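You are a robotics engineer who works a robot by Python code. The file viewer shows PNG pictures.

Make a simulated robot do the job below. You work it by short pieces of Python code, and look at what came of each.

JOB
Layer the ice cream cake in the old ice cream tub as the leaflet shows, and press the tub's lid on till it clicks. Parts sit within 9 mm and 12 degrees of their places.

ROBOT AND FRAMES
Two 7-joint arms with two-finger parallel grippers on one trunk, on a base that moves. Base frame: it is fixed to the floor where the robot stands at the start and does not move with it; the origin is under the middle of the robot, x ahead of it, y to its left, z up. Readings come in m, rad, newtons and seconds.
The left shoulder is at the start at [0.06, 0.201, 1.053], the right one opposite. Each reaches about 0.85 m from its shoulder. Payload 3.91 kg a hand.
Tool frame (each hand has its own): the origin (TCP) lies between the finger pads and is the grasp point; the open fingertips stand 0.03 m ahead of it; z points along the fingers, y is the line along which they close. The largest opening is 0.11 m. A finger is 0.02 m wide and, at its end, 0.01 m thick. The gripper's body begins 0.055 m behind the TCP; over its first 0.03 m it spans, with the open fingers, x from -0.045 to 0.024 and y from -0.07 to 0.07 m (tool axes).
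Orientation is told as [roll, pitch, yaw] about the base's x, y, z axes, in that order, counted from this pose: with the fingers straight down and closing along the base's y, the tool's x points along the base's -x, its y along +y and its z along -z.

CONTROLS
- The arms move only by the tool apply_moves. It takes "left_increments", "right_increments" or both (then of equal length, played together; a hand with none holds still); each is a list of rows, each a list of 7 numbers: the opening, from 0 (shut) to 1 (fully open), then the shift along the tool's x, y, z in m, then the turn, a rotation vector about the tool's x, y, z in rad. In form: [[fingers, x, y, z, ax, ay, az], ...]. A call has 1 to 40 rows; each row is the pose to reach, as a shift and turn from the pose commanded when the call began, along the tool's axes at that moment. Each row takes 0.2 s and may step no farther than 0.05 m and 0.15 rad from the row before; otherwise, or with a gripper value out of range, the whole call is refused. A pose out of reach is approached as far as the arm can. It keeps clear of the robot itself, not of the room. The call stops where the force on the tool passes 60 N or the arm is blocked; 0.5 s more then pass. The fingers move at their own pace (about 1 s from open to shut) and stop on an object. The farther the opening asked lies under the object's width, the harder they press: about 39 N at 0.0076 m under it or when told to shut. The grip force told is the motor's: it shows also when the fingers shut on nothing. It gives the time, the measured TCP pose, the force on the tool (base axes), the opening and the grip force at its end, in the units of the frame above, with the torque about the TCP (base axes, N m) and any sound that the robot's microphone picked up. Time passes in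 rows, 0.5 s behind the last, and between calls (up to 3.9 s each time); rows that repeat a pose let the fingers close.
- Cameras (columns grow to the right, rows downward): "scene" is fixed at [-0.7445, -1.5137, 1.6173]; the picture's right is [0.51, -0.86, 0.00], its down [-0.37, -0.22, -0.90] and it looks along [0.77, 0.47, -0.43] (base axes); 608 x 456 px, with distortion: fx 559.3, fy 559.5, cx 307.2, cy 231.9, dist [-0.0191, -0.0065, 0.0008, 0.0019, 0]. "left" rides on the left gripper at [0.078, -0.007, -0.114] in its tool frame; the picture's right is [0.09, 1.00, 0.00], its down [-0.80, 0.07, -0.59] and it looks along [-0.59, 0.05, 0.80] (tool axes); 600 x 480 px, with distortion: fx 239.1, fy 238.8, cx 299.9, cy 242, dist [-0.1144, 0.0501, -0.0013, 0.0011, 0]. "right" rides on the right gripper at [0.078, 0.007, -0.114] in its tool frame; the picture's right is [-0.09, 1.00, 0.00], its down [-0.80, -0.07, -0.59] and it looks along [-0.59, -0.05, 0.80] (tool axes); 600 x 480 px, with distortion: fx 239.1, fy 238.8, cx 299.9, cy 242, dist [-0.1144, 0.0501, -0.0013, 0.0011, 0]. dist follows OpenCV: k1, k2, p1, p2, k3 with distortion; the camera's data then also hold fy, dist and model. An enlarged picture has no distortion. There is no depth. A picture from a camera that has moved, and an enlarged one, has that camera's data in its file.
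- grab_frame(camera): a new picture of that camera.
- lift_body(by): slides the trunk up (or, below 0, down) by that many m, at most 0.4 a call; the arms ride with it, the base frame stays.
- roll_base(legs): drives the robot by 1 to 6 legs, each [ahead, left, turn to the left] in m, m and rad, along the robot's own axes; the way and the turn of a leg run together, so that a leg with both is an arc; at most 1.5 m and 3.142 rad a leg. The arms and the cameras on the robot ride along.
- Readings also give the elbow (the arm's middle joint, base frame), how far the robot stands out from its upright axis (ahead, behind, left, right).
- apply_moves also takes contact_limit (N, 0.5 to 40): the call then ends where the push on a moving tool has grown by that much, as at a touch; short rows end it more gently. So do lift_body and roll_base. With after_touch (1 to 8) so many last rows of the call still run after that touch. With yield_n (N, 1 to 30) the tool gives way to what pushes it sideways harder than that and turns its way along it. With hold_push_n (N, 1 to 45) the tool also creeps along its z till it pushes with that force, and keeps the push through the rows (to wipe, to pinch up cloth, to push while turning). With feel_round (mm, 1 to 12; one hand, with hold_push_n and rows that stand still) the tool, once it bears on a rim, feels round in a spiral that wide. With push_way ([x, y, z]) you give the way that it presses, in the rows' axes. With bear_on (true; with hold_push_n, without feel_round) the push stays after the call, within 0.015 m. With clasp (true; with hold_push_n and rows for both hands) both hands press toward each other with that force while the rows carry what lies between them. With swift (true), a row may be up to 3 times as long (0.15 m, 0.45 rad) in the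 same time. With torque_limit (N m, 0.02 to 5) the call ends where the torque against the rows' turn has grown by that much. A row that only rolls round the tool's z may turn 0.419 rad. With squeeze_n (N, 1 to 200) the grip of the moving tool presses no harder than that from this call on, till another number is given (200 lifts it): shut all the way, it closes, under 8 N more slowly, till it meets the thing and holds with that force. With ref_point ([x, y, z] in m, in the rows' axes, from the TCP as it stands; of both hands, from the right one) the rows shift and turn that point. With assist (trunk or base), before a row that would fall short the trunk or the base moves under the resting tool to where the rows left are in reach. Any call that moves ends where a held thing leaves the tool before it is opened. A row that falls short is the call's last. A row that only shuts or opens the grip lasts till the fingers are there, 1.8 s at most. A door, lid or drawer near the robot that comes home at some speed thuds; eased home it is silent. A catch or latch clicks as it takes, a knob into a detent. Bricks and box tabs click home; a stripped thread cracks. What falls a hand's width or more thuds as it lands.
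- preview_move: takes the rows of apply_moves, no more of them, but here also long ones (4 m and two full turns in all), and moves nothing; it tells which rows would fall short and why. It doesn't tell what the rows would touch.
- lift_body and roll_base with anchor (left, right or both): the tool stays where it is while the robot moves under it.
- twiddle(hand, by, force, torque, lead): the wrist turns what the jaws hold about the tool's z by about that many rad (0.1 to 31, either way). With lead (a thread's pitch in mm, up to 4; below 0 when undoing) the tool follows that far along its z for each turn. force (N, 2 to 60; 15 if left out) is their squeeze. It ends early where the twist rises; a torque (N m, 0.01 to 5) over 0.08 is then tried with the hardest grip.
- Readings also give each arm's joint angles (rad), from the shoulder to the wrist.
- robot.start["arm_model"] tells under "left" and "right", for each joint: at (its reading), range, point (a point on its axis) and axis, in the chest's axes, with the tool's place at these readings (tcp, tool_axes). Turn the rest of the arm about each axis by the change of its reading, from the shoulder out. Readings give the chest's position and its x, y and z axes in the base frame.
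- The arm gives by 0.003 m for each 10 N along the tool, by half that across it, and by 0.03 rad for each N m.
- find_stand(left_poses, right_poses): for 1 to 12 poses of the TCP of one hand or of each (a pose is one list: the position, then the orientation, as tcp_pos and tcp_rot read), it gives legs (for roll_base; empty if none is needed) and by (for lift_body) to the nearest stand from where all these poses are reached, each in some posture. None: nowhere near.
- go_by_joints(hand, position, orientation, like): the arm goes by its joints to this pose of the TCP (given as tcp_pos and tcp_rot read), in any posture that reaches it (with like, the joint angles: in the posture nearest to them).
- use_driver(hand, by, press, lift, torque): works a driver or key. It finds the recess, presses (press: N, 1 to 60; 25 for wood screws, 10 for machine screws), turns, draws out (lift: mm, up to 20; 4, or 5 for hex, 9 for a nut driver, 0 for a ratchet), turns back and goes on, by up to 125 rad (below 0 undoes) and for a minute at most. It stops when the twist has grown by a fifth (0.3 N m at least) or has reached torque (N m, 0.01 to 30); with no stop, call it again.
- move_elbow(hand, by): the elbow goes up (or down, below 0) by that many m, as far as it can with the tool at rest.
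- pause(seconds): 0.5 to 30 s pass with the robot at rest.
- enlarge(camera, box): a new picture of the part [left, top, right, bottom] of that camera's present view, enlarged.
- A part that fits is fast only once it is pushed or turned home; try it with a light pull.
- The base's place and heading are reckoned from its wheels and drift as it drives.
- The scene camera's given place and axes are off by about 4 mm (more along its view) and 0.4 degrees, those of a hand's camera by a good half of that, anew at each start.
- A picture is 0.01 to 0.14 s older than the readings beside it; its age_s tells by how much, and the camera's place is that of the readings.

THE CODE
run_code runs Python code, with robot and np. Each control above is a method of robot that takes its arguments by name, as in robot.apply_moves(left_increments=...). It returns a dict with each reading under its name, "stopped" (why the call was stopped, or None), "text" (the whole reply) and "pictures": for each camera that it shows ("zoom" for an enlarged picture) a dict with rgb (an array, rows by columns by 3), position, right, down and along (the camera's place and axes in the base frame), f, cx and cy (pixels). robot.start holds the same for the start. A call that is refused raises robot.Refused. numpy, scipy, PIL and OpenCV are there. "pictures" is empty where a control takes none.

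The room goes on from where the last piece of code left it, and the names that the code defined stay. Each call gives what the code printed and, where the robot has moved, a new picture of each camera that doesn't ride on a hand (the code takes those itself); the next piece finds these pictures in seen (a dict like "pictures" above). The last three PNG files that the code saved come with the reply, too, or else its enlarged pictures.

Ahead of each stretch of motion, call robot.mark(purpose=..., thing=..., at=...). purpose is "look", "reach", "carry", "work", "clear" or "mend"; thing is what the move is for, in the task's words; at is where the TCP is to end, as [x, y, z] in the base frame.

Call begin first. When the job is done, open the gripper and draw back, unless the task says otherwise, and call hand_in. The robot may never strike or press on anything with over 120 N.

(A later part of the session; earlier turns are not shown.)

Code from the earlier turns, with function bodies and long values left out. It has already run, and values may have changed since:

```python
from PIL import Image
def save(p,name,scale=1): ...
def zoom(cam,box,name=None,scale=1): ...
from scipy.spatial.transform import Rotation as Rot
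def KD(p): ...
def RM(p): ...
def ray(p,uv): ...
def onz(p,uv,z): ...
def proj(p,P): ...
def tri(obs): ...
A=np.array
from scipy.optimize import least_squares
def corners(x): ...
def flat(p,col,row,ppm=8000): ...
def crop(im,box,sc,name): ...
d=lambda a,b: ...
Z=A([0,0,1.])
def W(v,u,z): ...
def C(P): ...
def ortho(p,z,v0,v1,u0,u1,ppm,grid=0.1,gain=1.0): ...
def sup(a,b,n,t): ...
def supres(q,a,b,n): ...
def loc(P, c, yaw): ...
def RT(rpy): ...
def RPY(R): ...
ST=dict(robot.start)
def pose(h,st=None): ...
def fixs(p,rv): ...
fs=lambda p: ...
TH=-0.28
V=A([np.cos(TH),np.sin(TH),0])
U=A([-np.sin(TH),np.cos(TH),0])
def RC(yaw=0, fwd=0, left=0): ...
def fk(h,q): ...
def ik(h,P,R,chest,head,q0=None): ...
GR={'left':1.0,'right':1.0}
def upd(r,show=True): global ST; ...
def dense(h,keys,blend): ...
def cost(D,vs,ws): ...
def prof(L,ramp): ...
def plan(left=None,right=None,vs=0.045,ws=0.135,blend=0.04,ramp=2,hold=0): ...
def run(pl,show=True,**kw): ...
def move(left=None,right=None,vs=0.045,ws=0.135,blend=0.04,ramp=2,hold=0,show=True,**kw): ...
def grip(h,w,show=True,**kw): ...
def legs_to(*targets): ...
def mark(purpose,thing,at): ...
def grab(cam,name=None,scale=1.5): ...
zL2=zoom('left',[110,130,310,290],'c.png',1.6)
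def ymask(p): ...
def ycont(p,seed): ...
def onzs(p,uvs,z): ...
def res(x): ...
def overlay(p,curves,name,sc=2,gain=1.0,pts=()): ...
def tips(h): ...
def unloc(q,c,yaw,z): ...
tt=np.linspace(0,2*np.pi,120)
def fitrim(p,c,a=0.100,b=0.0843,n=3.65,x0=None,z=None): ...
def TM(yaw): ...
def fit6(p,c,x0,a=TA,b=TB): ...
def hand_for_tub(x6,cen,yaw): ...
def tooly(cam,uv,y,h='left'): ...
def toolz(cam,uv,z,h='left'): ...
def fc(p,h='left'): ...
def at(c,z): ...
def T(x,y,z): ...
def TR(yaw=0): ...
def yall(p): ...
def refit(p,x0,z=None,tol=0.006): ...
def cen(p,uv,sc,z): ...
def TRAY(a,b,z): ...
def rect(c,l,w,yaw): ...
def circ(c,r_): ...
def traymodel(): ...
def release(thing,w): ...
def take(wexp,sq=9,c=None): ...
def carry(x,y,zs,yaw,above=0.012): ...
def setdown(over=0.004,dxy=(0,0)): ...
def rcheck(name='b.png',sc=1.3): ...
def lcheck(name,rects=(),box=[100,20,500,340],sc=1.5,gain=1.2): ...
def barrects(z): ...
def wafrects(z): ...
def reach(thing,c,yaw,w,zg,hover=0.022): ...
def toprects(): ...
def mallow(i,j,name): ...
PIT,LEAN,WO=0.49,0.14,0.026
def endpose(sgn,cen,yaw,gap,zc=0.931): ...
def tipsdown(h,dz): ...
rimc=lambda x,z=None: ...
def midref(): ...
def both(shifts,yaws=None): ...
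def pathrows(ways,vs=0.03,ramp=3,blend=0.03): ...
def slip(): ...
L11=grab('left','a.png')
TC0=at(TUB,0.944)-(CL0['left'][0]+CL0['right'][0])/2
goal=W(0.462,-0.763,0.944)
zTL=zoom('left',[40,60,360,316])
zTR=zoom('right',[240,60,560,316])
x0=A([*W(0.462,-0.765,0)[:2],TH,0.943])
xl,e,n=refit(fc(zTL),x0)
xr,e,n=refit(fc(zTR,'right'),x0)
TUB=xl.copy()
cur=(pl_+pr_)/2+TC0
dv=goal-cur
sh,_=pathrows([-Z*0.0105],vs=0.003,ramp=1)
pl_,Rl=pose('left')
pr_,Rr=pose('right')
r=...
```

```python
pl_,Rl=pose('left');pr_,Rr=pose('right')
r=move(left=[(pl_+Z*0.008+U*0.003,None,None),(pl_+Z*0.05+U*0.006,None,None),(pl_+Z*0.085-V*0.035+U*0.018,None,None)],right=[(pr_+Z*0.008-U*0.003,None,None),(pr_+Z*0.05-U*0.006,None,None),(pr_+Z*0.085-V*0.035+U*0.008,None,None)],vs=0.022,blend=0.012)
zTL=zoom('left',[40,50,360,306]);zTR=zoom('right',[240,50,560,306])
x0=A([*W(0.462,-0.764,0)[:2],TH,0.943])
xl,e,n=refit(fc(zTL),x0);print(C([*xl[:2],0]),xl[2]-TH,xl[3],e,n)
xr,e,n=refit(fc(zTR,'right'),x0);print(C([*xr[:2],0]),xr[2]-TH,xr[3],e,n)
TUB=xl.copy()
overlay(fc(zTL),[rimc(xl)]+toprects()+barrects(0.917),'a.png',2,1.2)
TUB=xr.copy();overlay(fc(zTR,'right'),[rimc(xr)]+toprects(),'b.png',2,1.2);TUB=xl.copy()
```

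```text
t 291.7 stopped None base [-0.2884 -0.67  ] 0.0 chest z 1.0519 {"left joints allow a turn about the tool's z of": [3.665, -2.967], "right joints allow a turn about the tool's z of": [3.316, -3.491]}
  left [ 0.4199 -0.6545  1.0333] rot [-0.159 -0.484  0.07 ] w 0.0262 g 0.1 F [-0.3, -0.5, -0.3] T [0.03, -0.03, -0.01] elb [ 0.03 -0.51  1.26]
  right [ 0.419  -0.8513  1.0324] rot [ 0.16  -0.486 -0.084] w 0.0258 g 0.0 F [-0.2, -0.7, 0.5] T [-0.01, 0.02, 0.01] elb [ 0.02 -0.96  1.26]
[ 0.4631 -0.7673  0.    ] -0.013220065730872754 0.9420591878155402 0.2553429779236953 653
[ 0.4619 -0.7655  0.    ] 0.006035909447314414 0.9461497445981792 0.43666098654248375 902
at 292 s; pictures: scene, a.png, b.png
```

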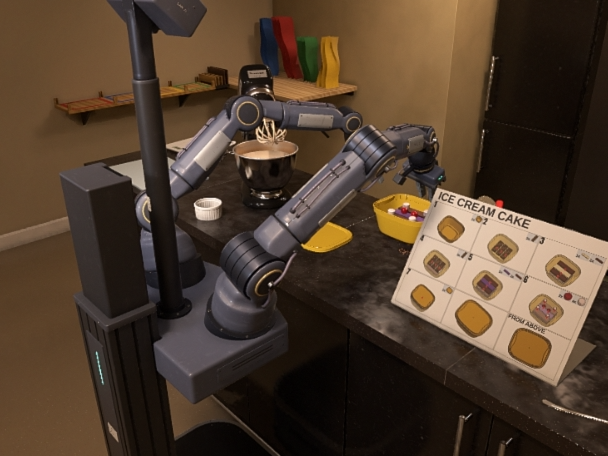

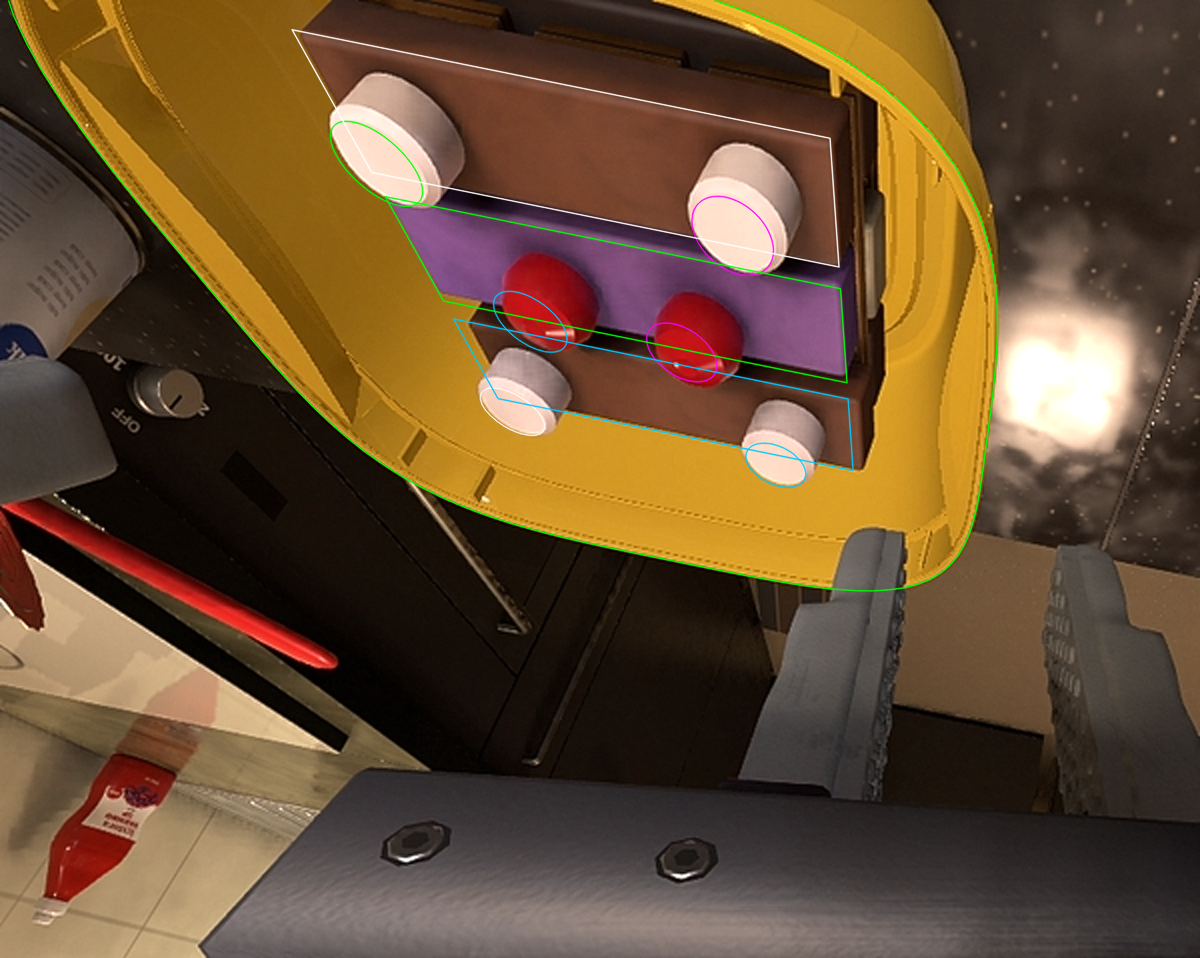

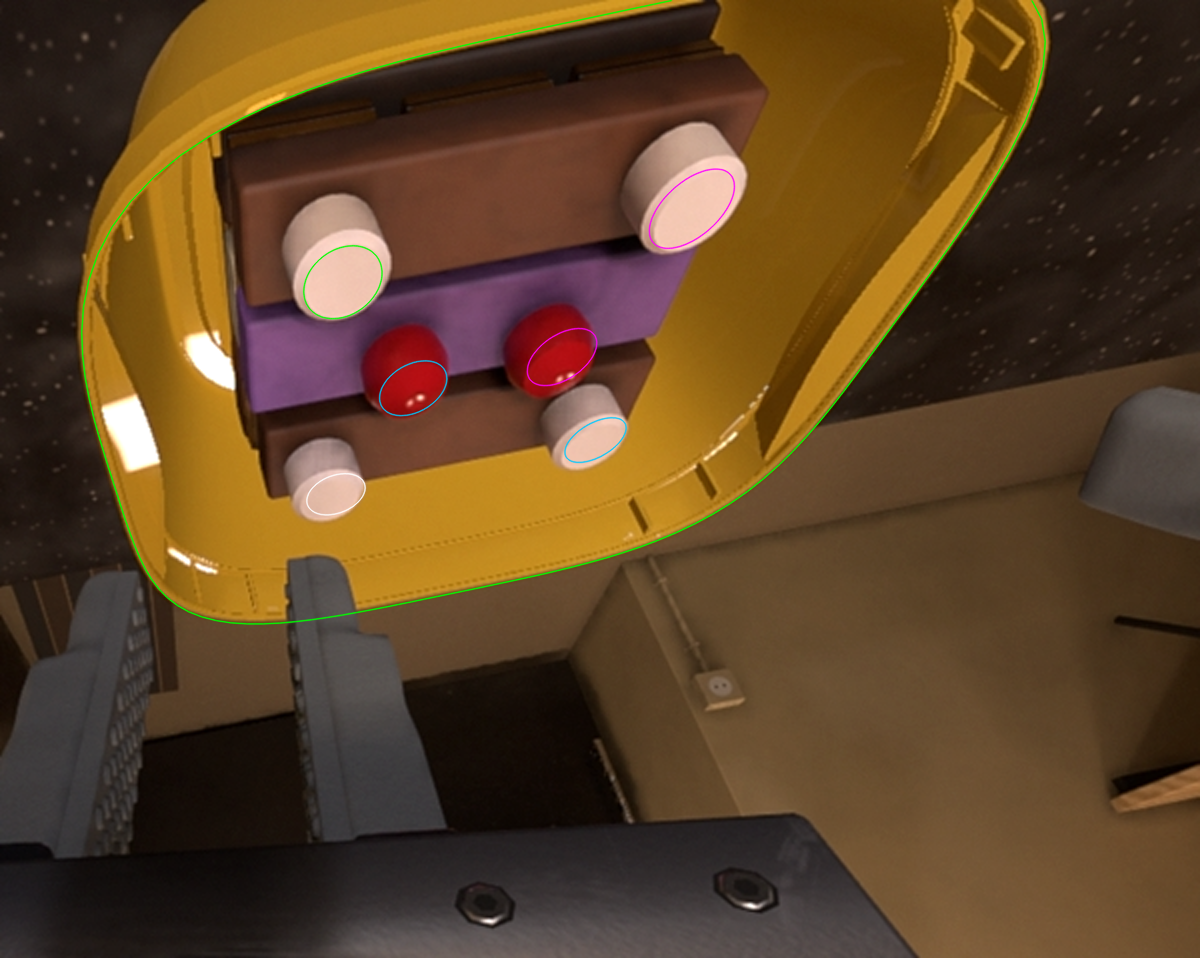

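```python
TUB=A([*W(0.4625,-0.7662,0)[:2],TH-0.004,0.944])
LA,LB=0.1045,0.0888
def refitlid(p,x0,z=0.868):
    c=yall(p);H,Wd=p['rgb'].shape[:2];c=c[(c[:,0]>2)&(c[:,0]<Wd-3)&(c[:,1]>2)&(c[:,1]<H-3)];P=onzs(p,c,z);x=A([*x0[:3],0])
    for t_ in (0.007,0.003):
        f=lambda x,P: supres(loc(P,x[:2],x[2]),LA+x[3],LB+x[3],3.65)*1000
        k=np.abs(f(x,P))<t_*1000;s_=least_squares(f,x,loss='cauchy',args=(P[k],));x=s_.x
    return x,np.median(np.abs(s_.fun)),k.sum()
x,e,n=refitlid(fc(zL2),[*W(0.247,-0.578,0)[:2],TH+0.035]);print(C([*x[:2],0]),x[2]-TH,x[3],e,n)
LID=A([*W(0.242,-0.5853,0)[:2],x[2]])
lidc=lambda x,z,dl=0: unloc(sup(LA+dl,LB+dl,3.65,tt),x,x[2],z)
overlay(fc(L11),[lidc(LID,0.862),lidc(LID,0.873,-0.002),circ(W(0.298,-0.274,1.055),0.112)[50:110],circ(W(0.298,-0.274,0.99),0.10)[50:110]],'a.png',2)
def lidpose(sgn,cen,yaw,gap,zlow):
    R=Rot.from_euler('z',yaw-TH).as_matrix()@RC(0,PIT,0)
    tip=unloc([sgn*(0.104+0.0105+gap),0.006],cen,yaw,zlow+0.01*np.sin(PIT))[0]
    return tip-R@A([0,0,0.03]),R
pl=plan(left=[(*lidpose(1,TUB,TUB[2],0,0.965),0),(*lidpose(1,TUB,TUB[2],0,0.935),0)],right=[(*lidpose(-1,TUB,TUB[2],0,0.965),0),(*lidpose(-1,TUB,TUB[2],0,0.935),0)]);print(robot.preview_move(**pl)['text'])
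PL,RLc=lidpose(1,LID,LID[2],0.008,0.861);PR,RRc=lidpose(-1,LID,LID[2],0.008,0.861);print(C(PL),C(PR))
pl=plan(left=[(PL+Z*0.115+V*0.04-U*0.07,RLc,0),(PL+Z*0.028,RLc,0)],right=[(PR+Z*0.115+V*0.04-U*0.05,RRc,0),(PR+Z*0.028,RRc,0)],blend=0.04);print(robot.preview_move(**pl)['text'])
ch=A(ST['chest position'])
for h,P_,R_ in (('left',PL,RLc),('right',PR,RRc)):
    q,e,el=ik(h,P_,R_,ch,TH);print(q.round(2),e,C(el))
```

```text
[ 0.2447 -0.5789  0.    ] 0.04716539075120682 -0.0011424394735242017 0.3989745692517912 1063
every row is in reach
[ 0.2281 -0.4633  0.8922] [ 0.2397 -0.708   0.8922]
every row is in reach
[-0.44  0.66 -0.54  1.97 -0.48  0.1   0.5 ] 6.505430859307706e-06 [-0.0396 -0.4607  1.3337]
[-0.77  0.88 -0.49  1.8  -0.53  0.24  0.86] 7.700301157264856e-06 [-0.0395 -0.7783  1.3173]
at 292 s; pictures: scene, a.png
```

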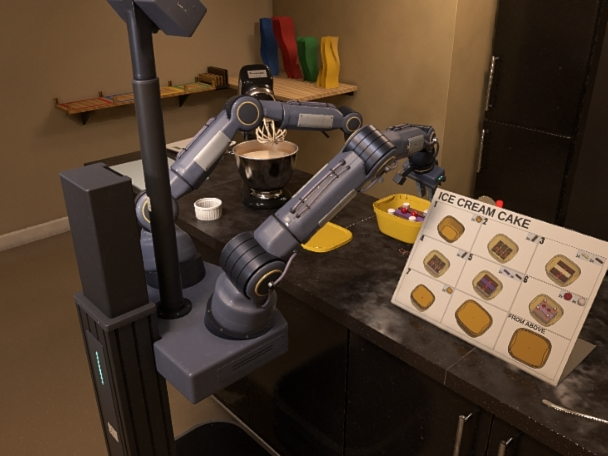

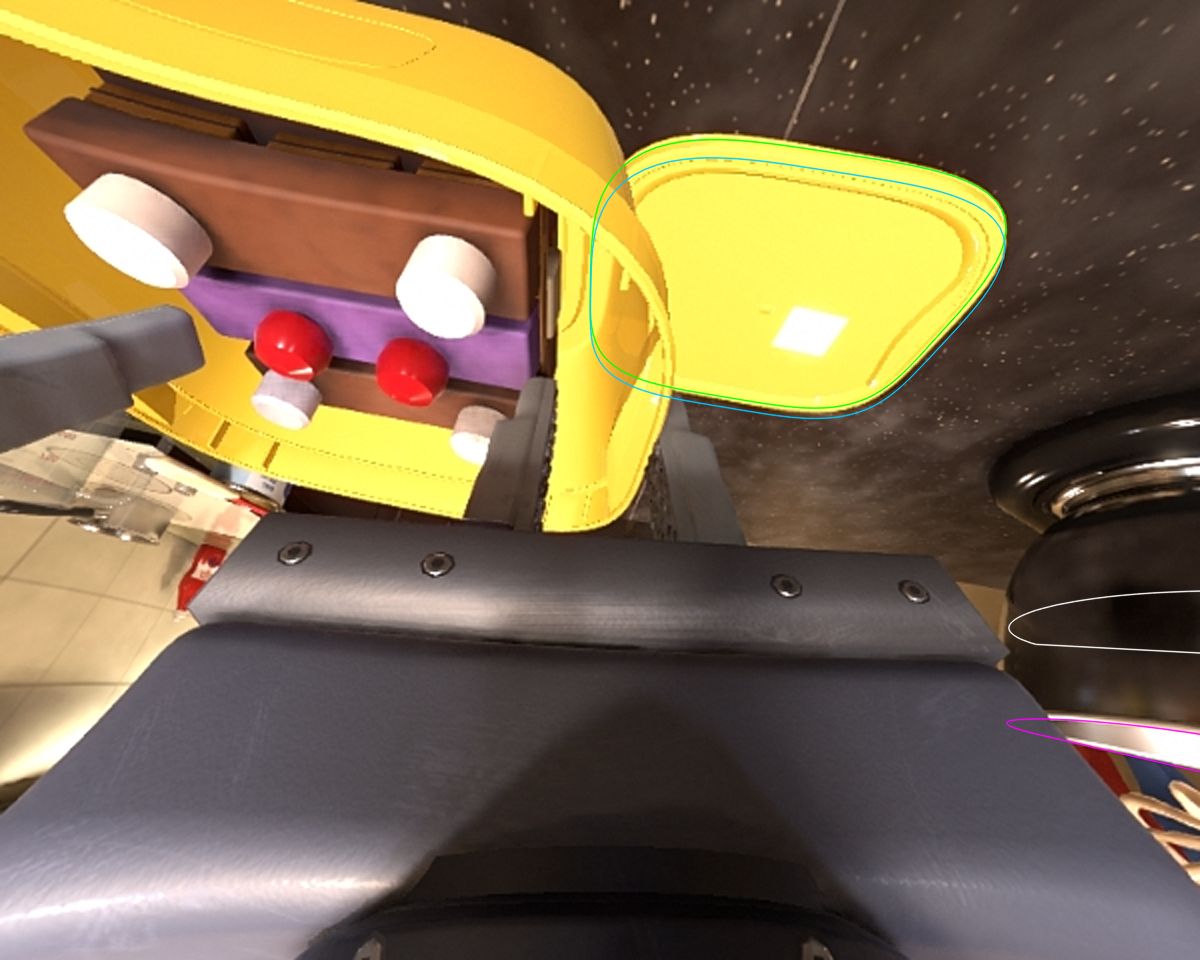

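```python
for PIT in (0.40,0.44,0.49):
    pl=plan(left=[(*lidpose(1,TUB+A([*(V*0.008)[:2],0,0]),TUB[2],0,0.965),0)],right=[(*lidpose(-1,TUB,TUB[2],0,0.965),0)]);t_=robot.preview_move(**pl)['text'];print(PIT,t_)
    q,e,el=ik('left',*lidpose(1,TUB,TUB[2],0,0.96),ch,TH);print(q.round(2),e)
    if t_.startswith('every') and q[3]>0.5: break
PL,RLc=lidpose(1,LID,LID[2],0.008,0.861);PR,RRc=lidpose(-1,LID,LID[2],0.008,0.861)
mark('reach',"tub's lid",PL)
r=move(left=[(PL+Z*0.115+V*0.04-U*0.07,RLc,0),(PL+Z*0.022,RLc,0)],right=[(PR+Z*0.115+V*0.04-U*0.05,RRc,0),(PR+Z*0.022,RRc,0)],blend=0.04,vs=0.035)
print(ST['left_joint angles'],ST['right_joint angles'])
zA=zoom('left',[10,40,370,328]);zB2=zoom('right',[230,40,590,328])
overlay(fc(zA),[lidc(LID,0.862),lidc(LID,0.873,-0.002)]+tipsdown('left',0.02)[1:]+tips('left'),'a.png',1.8)
overlay(fc(zB2,'right'),[lidc(LID,0.862),lidc(LID,0.873,-0.002)]+tipsdown('right',0.02)[:1]+tips('right'),'b.png',1.8);
```

```text
0.4 every row is in reach
[-0.35  1.34 -0.09  0.29 -0.38  1.25  0.34] 4.2416606559984885e-05
0.44 every row is in reach
[-0.36  1.28 -0.1   0.44 -0.4   1.13  0.38] 2.4757001819558925e-05
0.49 every row is in reach
[-0.38  1.22 -0.11  0.57 -0.42  1.02  0.43] 1.6618602783835774e-05
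t 295.3 stopped None base [-0.2885 -0.67  ] 0.0 chest z 1.0523 {"left joints allow a turn about the tool's z of": [4.189, -4.014], "right joints allow a turn about the tool's z of": [3.491, -4.363]}
  left [ 0.2266 -0.4623  0.9149] rot [-0.002 -0.493  0.05 ] w 0.0002 g 28.1 F [-0.3, 0.1, -0.3] T [0.0, 0.03, 0.02] elb [-0.06 -0.45  1.34]
  right [ 0.2385 -0.707   0.9163] rot [ 0.    -0.489  0.044] w 0.0 g 30.5 F [0.5, 0.3, 0.1] T [-0.02, -0.01, 0.0] elb [-0.02 -0.86  1.32]
[-0.422, 0.572, -0.489, 1.974, -0.597, 0.188, 0.593] [-0.459, 0.756, -0.042, 1.794, -1.103, 0.501, 1.267]
at 295 s; pictures: scene, a.png, b.png
```

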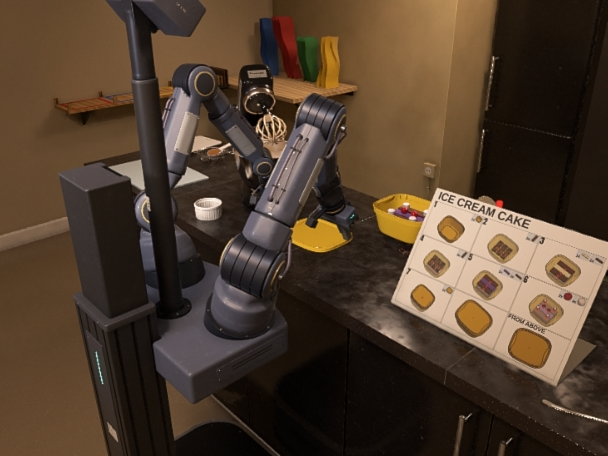

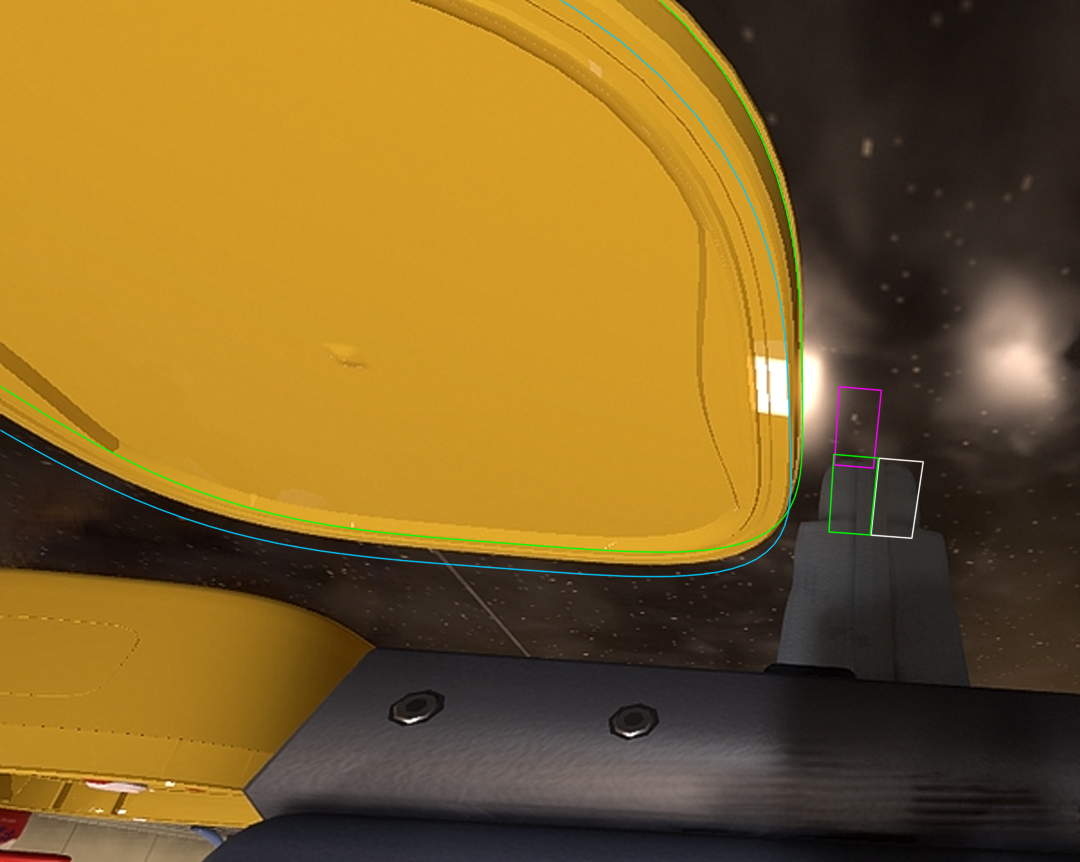

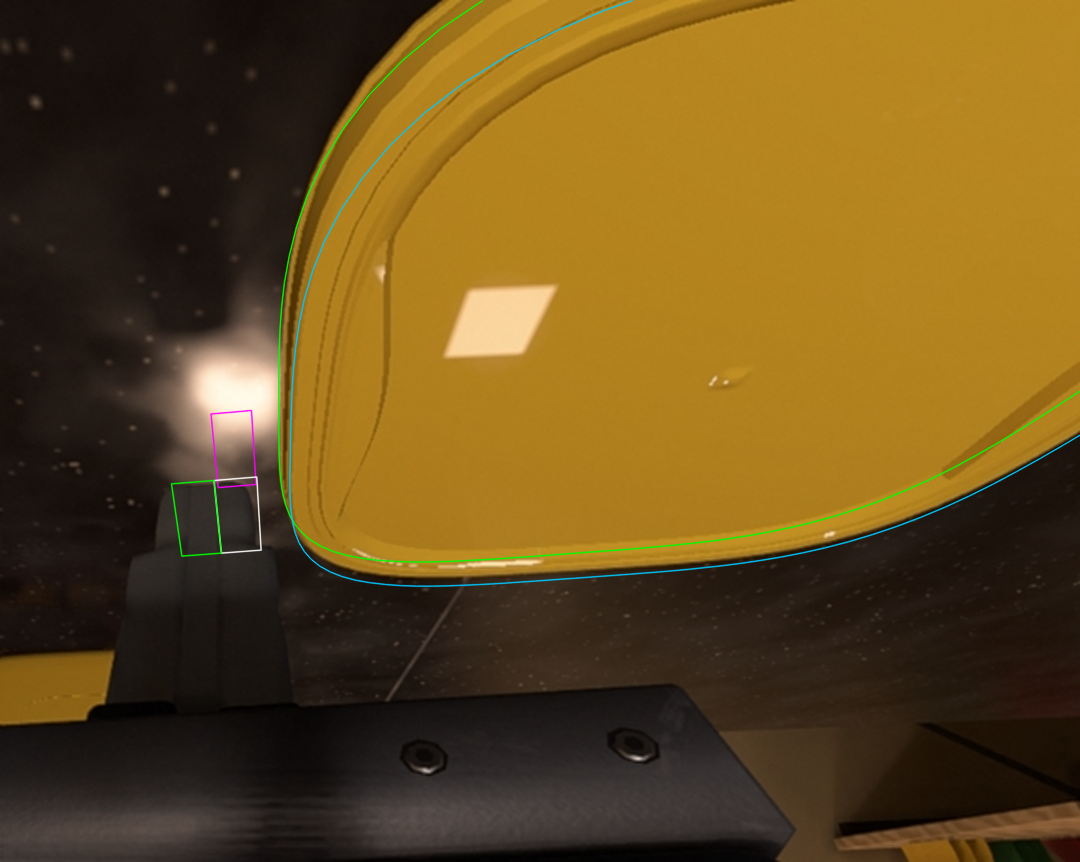

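```python
X,e=tri([(fc(zA),A([345,356])/1.8),(fc(zB2,'right'),A([729,378])/1.8)]);print('dot',C(X),e)
for a,b in [((116,446),(340,516)),((738,508),(945,474))]:
    X2,e=tri([(fc(zA),A(a)/1.8),(fc(zB2,'right'),A(b)/1.8)]);print('ledge end',C(X2),e,loc(X2,X,LID[2]))
LID[:2]=(LID[:2]+X[:2])/2
PL,RLc=lidpose(1,LID,LID[2],0.005,0.860);PR,RRc=lidpose(-1,LID,LID[2],0.005,0.860)
r=move(left=[(PL+Z*0.006,RLc,0),(PL-Z*0.005,RLc,0)],right=[(PR+Z*0.006,RRc,0),(PR-Z*0.005,RRc,0)],vs=0.003,ramp=0,blend=0.002,contact_limit=2.5)
print(C(PL),C(PR))
zoom('left',[220,130,380,258],'a.png',1.3);zoom('right',[220,130,380,258],'b.png',1.3);zoom('scene',[315,210,375,255],'c.png',1.6);
```

```text
dot [ 0.2388 -0.5842  0.8675] [0.0001, 0.0001]
ledge end [ 0.2869 -0.6696  0.8682] [0.0009, 0.0009] [-0.0877  0.044 ]
ledge end [ 0.2802 -0.4971  0.8701] [0.0001, 0.0001] [0.085  0.0454]
t 297.9 stopped stopped in row 11 (right hand): the force on the tool changed by as much as was asked; the commanded pose now lies on the row's line, as far along as the tool got base [-0.2884 -0.67  ] 0.0 chest z 1.0518 {"left joints allow a turn about the tool's z of": [4.189, -4.189], "right joints allow a turn about the tool's z of": [3.665, -4.363], 'stopped in row 11 (right hand)': "the force on the tool changed by as much as was asked; the commanded pose now lies on the row's line, as far along as the tool got"}
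  left [ 0.2269 -0.4666  0.8908] rot [ 0.004 -0.483  0.046] w 0.0002 g 27.8 F [0.1, 0.6, -0.5] T [0.01, -0.03, 0.03] elb [-0.04 -0.46  1.33]
  right [ 0.24   -0.704   0.8919] rot [-0.003 -0.484  0.052] w 0.0 g 30.2 F [-0.3, -0.3, 1.1] T [-0.02, 0.01, 0.02] elb [-0.01 -0.85  1.31]
[ 0.2266 -0.4657  0.8912] [ 0.2379 -0.7045  0.8912]
at 298 s; pictures: scene, a.png, b.png, c.png
```

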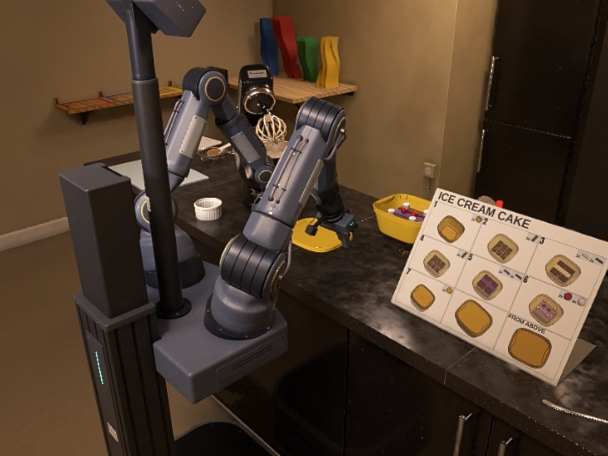

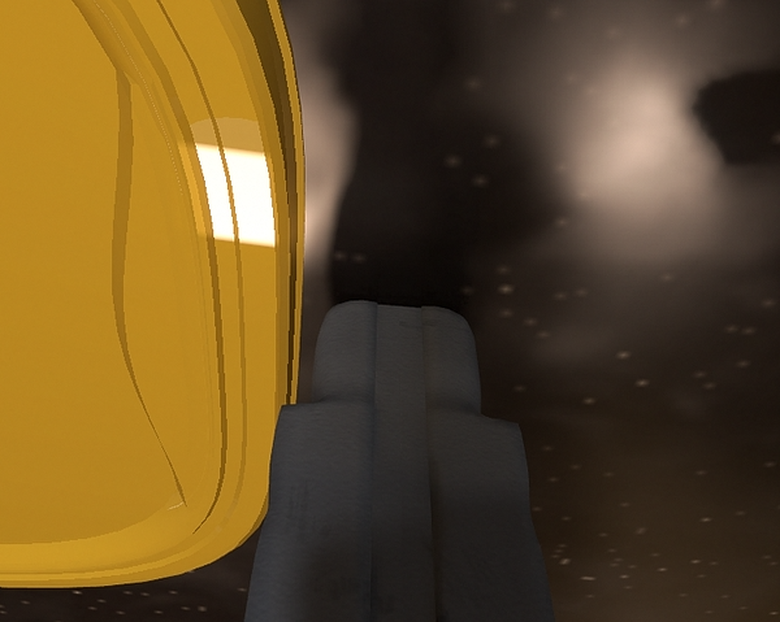

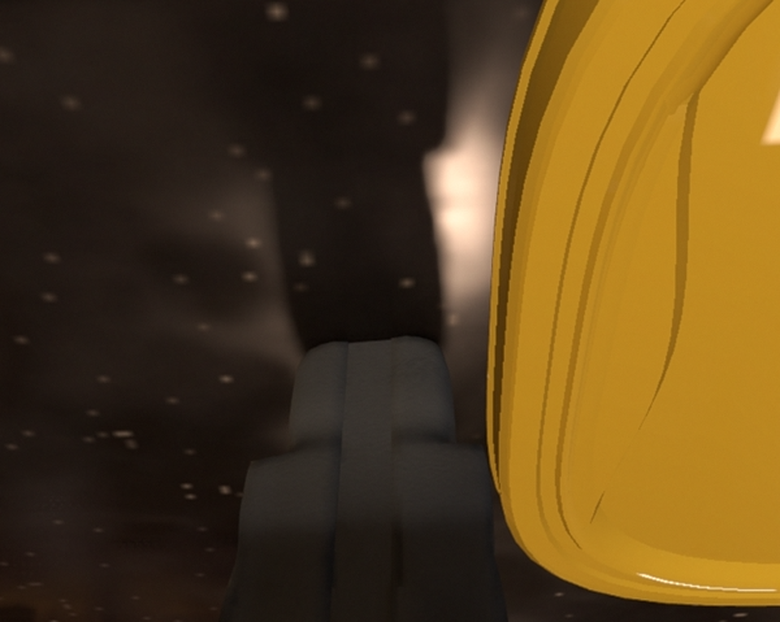

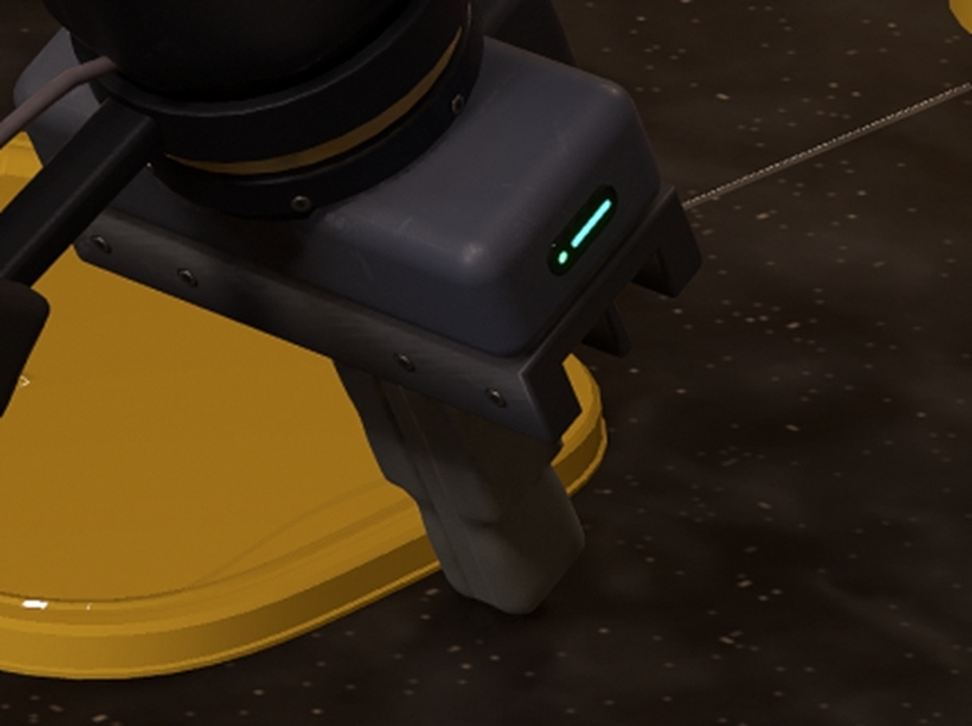

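```python
r=run(both([Z*0.0002]*6),hold_push_n=5,clasp=True,ref_point=midref())
zA0=zoom('left',[10,40,370,328]);zB0=zoom('right',[230,40,590,328]);CL1={h:pose(h) for h in ('left','right')}
assert ST['left_force'][1]>2.5 and ST['right_force'][1]<-2.5 and not r['stopped']
mark('carry',"tub's lid",lidpose(1,TUB,TUB[2],0,0.938)[0])
sh,_=pathrows([Z*0.012],vs=0.005,ramp=1)
r=run(both(sh),hold_push_n=5,clasp=True,ref_point=midref())
zA=zoom('left',[10,40,370,328]);zB2=zoom('right',[230,40,590,328])
Image.fromarray(np.vstack([np.hstack([zB0['rgb'],zA0['rgb']]),np.hstack([zB2['rgb'],zA['rgb']])]).astype(np.uint8)).save('a.png')
zoom('scene',[275,190,375,265],'c.png',1.6);
```

```text
t 299.4 stopped None base [-0.2884 -0.67  ] 0.0 chest z 1.0519 {'left_mean force': [0.66, 2.42, 0.25], 'right_mean force': [-0.35, -2.58, 0.4], "left joints allow a turn about the tool's z of": [4.189, -4.014], "right joints allow a turn about the tool's z of": [3.491, -4.363]}
  left [ 0.2274 -0.4732  0.8923] rot [ 0.01  -0.482  0.05 ] w 0.0002 g 27.3 F [1.0, 6.0, 0.9] T [0.14, -0.08, 0.05] elb [-0.04 -0.47  1.33]
  right [ 0.239  -0.6981  0.8923] rot [-0.009 -0.488  0.048] w 0.0 g 30.4 F [-0.6, -5.8, 0.6] T [-0.13, 0.06, -0.07] elb [-0.01 -0.84  1.31]
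t 300.6 stopped None base [-0.2884 -0.67  ] 0.0 chest z 1.0519 {"left joints allow a turn about the tool's z of": [4.189, -4.014], "right joints allow a turn about the tool's z of": [3.491, -4.363]}
  left [ 0.2283 -0.4723  0.9028] rot [ 0.012 -0.48   0.049] w 0.0002 g 28.3 F [1.2, 5.2, 0.8] T [0.13, -0.04, 0.04] elb [-0.05 -0.46  1.34]
  right [ 0.2391 -0.698   0.9022] rot [-0.007 -0.49   0.047] w 0.0 g 29.9 F [-1.5, -4.5, -0.1] T [-0.13, 0.04, -0.06] elb [-0.02 -0.85  1.31]
at 301 s; pictures: scene, a.png, c.png
```

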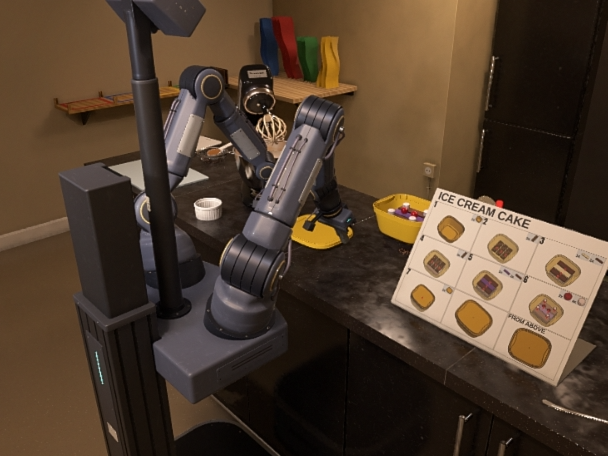

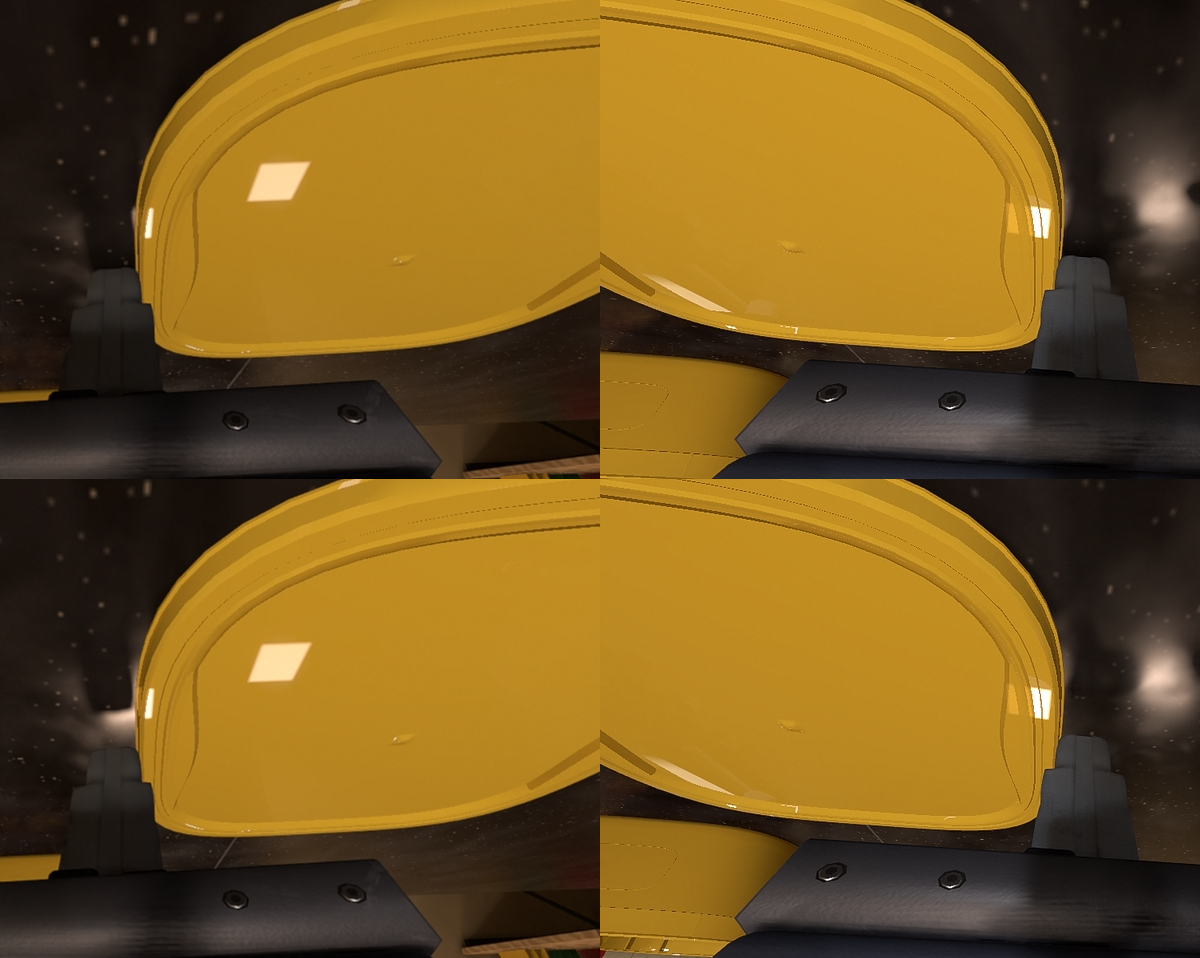

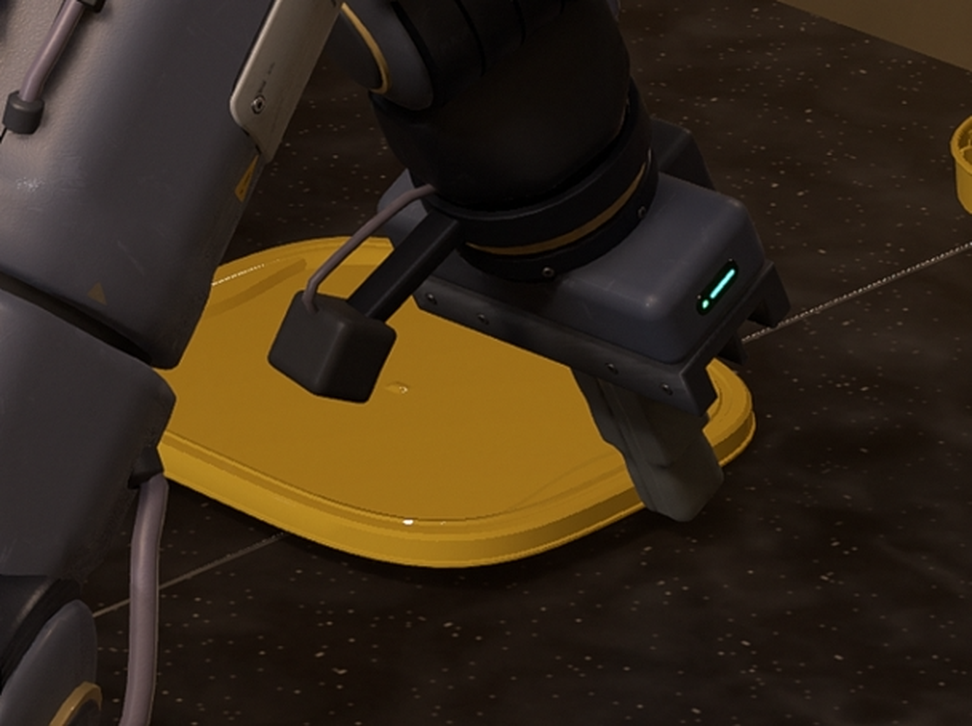

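```python
RN=RLc.copy()
def both2(shifts,rots=None):
    rows=[[0,*(RN.T@A(s_)).tolist(),*(RN.T@(np.zeros(3) if rots is None else A(rots[i]))).tolist()] for i,s_ in enumerate(shifts)]
    return {'left_increments':rows,'right_increments':[list(r_) for r_ in rows]}
X,e=tri([(fc(zA),A([191,247])),(fc(zB2,'right'),A([403,260]))]);print('dot',C(X),e)
pl_,_=pose('left');pr_,_=pose('right');mid=(pl_+pr_)/2;print(C(mid),C([*LID[:2],0]))
lidnow=W(0.2405,C(mid)[1],0.871)
dv=at(TUB,0.964)-lidnow;dyaw=TUB[2]-LID[2]
sh,pr=pathrows([Z*0.10+at(dv,0)*0.1,at(dv,0.10)-at(dv,0)*0.1,dv],vs=0.028,ramp=3,blend=0.025)
pl=both2(sh,[Z*dyaw*t_ for t_ in pr]);print(len(sh),robot.preview_move(**both2(sh))['text'])
r=run(pl,hold_push_n=6,clasp=True,ref_point=midref());RN=Rot.from_euler('z',dyaw).as_matrix()@RN
L13=grab('left','a.png',2);R13=grab('right','b.png',2)
zs=zoom('scene',[360,175,450,243],'c.png',2)
```

```text
dot [ 0.2386 -0.5832  0.8794] [0.0003, 0.0003]
[ 0.2337 -0.5852  0.9025] [ 0.2404 -0.5847  0.    ]
16 every row is in reach
t 304.2 stopped None base [-0.2885 -0.67  ] 0.0 chest z 1.0522 {"left joints allow a turn about the tool's z of": [3.491, -2.618], "right joints allow a turn about the tool's z of": [2.967, -3.316]}
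  left [ 0.4566 -0.6703  0.9963] rot [ 0.001 -0.484 -0.005] w 0.0002 g 28.3 F [-0.1, 0.0, -0.6] T [-0.02, 0.01, 0.0] elb [ 0.07 -0.56  1.2 ]
  right [ 0.4564 -0.8632  0.9948] rot [ 0.003 -0.492  0.   ] w 0.0 g 30.2 F [0.0, 0.4, -0.4] T [-0.01, 0.01, -0.03] elb [ 0.05 -0.93  1.22]
at 304 s; pictures: scene, a.png, b.png, c.png
```

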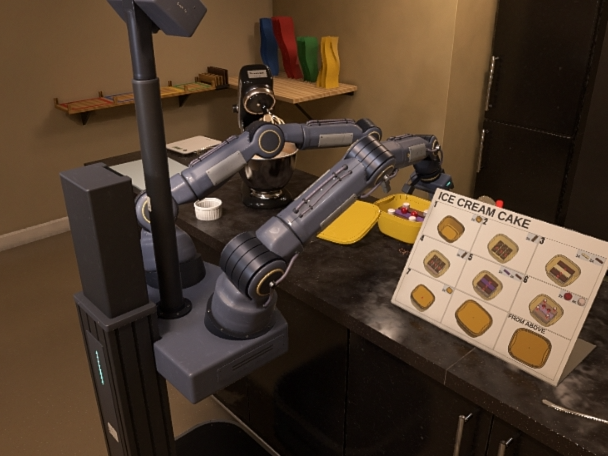

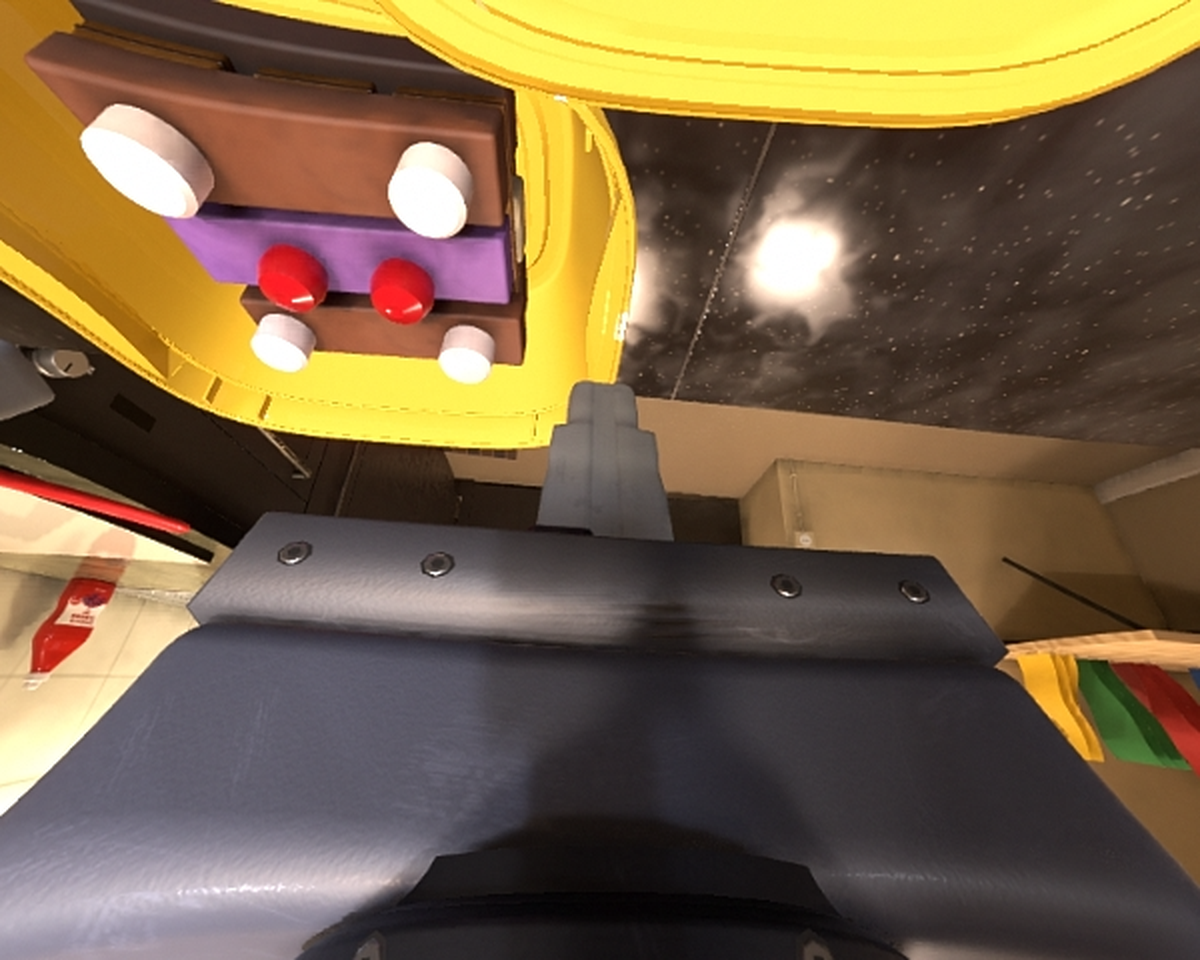

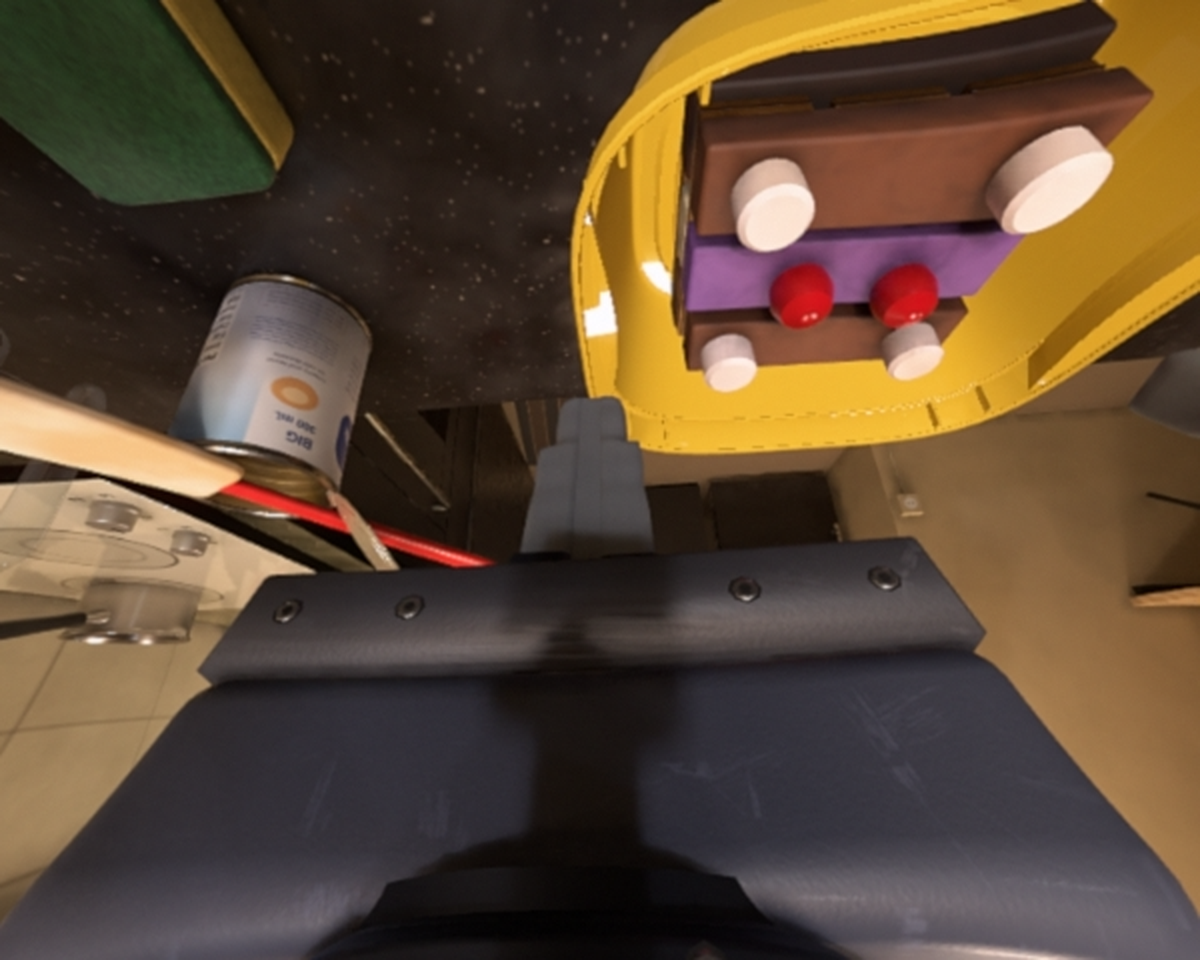

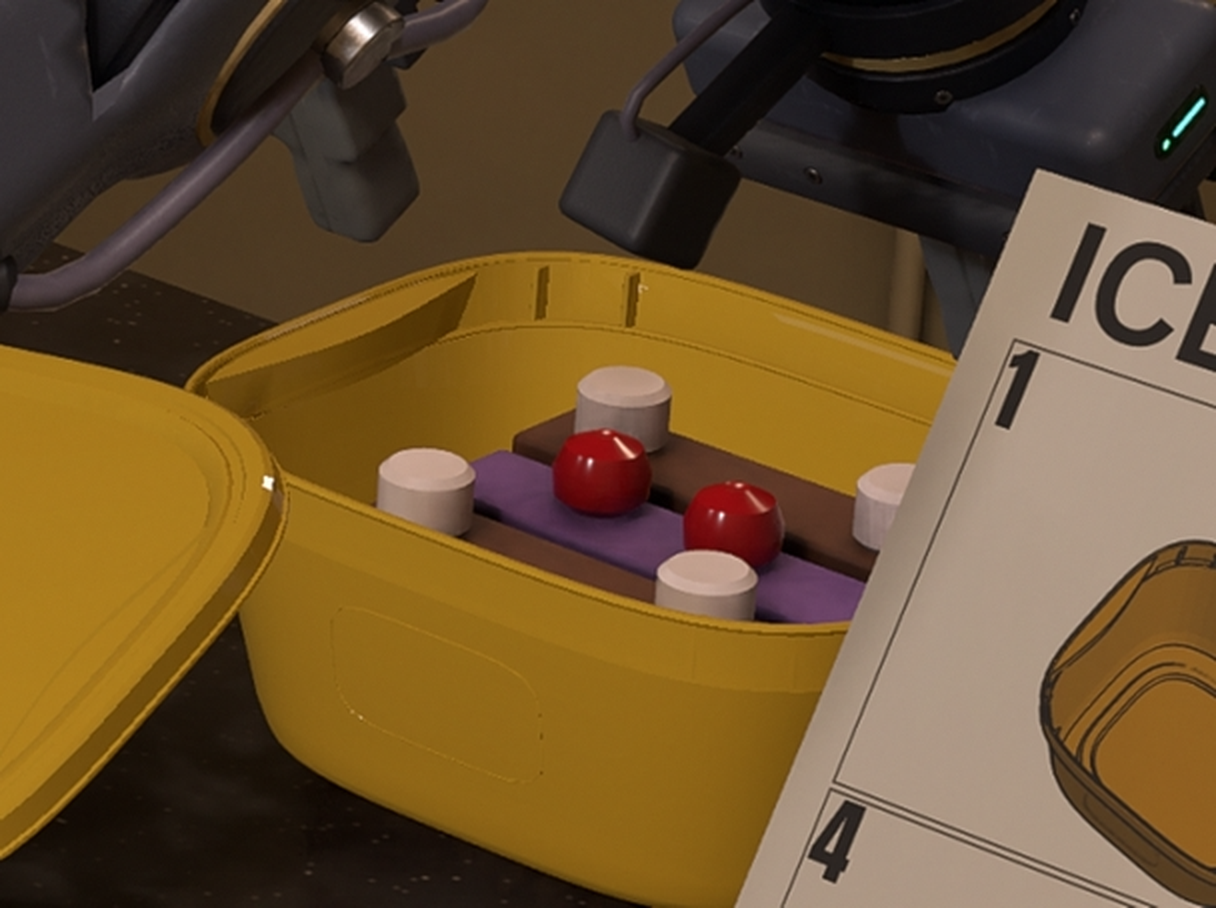

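```python
print(r['text'])
zs2=zoom('scene',[300,180,400,255],'a.png',2)
zL13=zoom('left',[160,0,600,200],'b.png',2)
xl,e,n=refit(fc(L13),TUB);print(C([*xl[:2],0]),xl[2]-TH,xl[3],e,n)
xr,e,n=refit(fc(R13,'right'),TUB);print(C([*xr[:2],0]),xr[2]-TH,xr[3],e,n)
```

```text
t: 304.2
left_tcp_pos: [0.7766, -0.8864, 0.9963]
left_tcp_rot: [0.001, -0.484, -0.285]
left_force: [-0.1, 0.0, -0.6]
left_wrist_torque: [-0.02, 0.01, 0.0]
left_width: 0.0002
left_grasp_force: 28.3
left_joint angles: [-0.417, 1.257, -0.195, 0.49, -0.332, 1.07, 0.414]
left_elbow: [0.4321, -0.6704, 1.1973]
right_tcp_pos: [0.7231, -1.0717, 0.9948]
right_tcp_rot: [0.003, -0.492, -0.28]
right_force: [0.0, 0.4, -0.4]
right_wrist_torque: [-0.01, 0.01, -0.03]
right_width: 0.0
right_grasp_force: 30.2
right_joint angles: [-0.009, 0.997, 0.223, 0.81, -0.674, 0.942, 0.286]
right_elbow: [0.317, -1.0291, 1.2245]
left joints allow a turn about the tool's z of: [3.491, -2.618]
right joints allow a turn about the tool's z of: [2.967, -3.316]
trunk travel left (down, up): [-0.496, 0.094]
robot x, y, heading: [0.0606, -0.6802, -0.28]
stands out: [0.767, 0.287, 0.293, 0.336]
chest position: [0.0639, -0.6829, 1.0522]
chest axes: [[0.96, -0.28, -0.0031], [0.28, 0.96, 0.0006], [0.0029, -0.0014, 1.0]]
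[ 0.4588 -0.7687  0.    ] -0.0026773556889146954 0.942333524650422 0.3427902134771868 316
[ 0.466  -0.7667  0.    ] -0.03417807094695008 0.9429141066686513 0.43770683175506964 446
at 304 s; pictures: a.png, b.png
```

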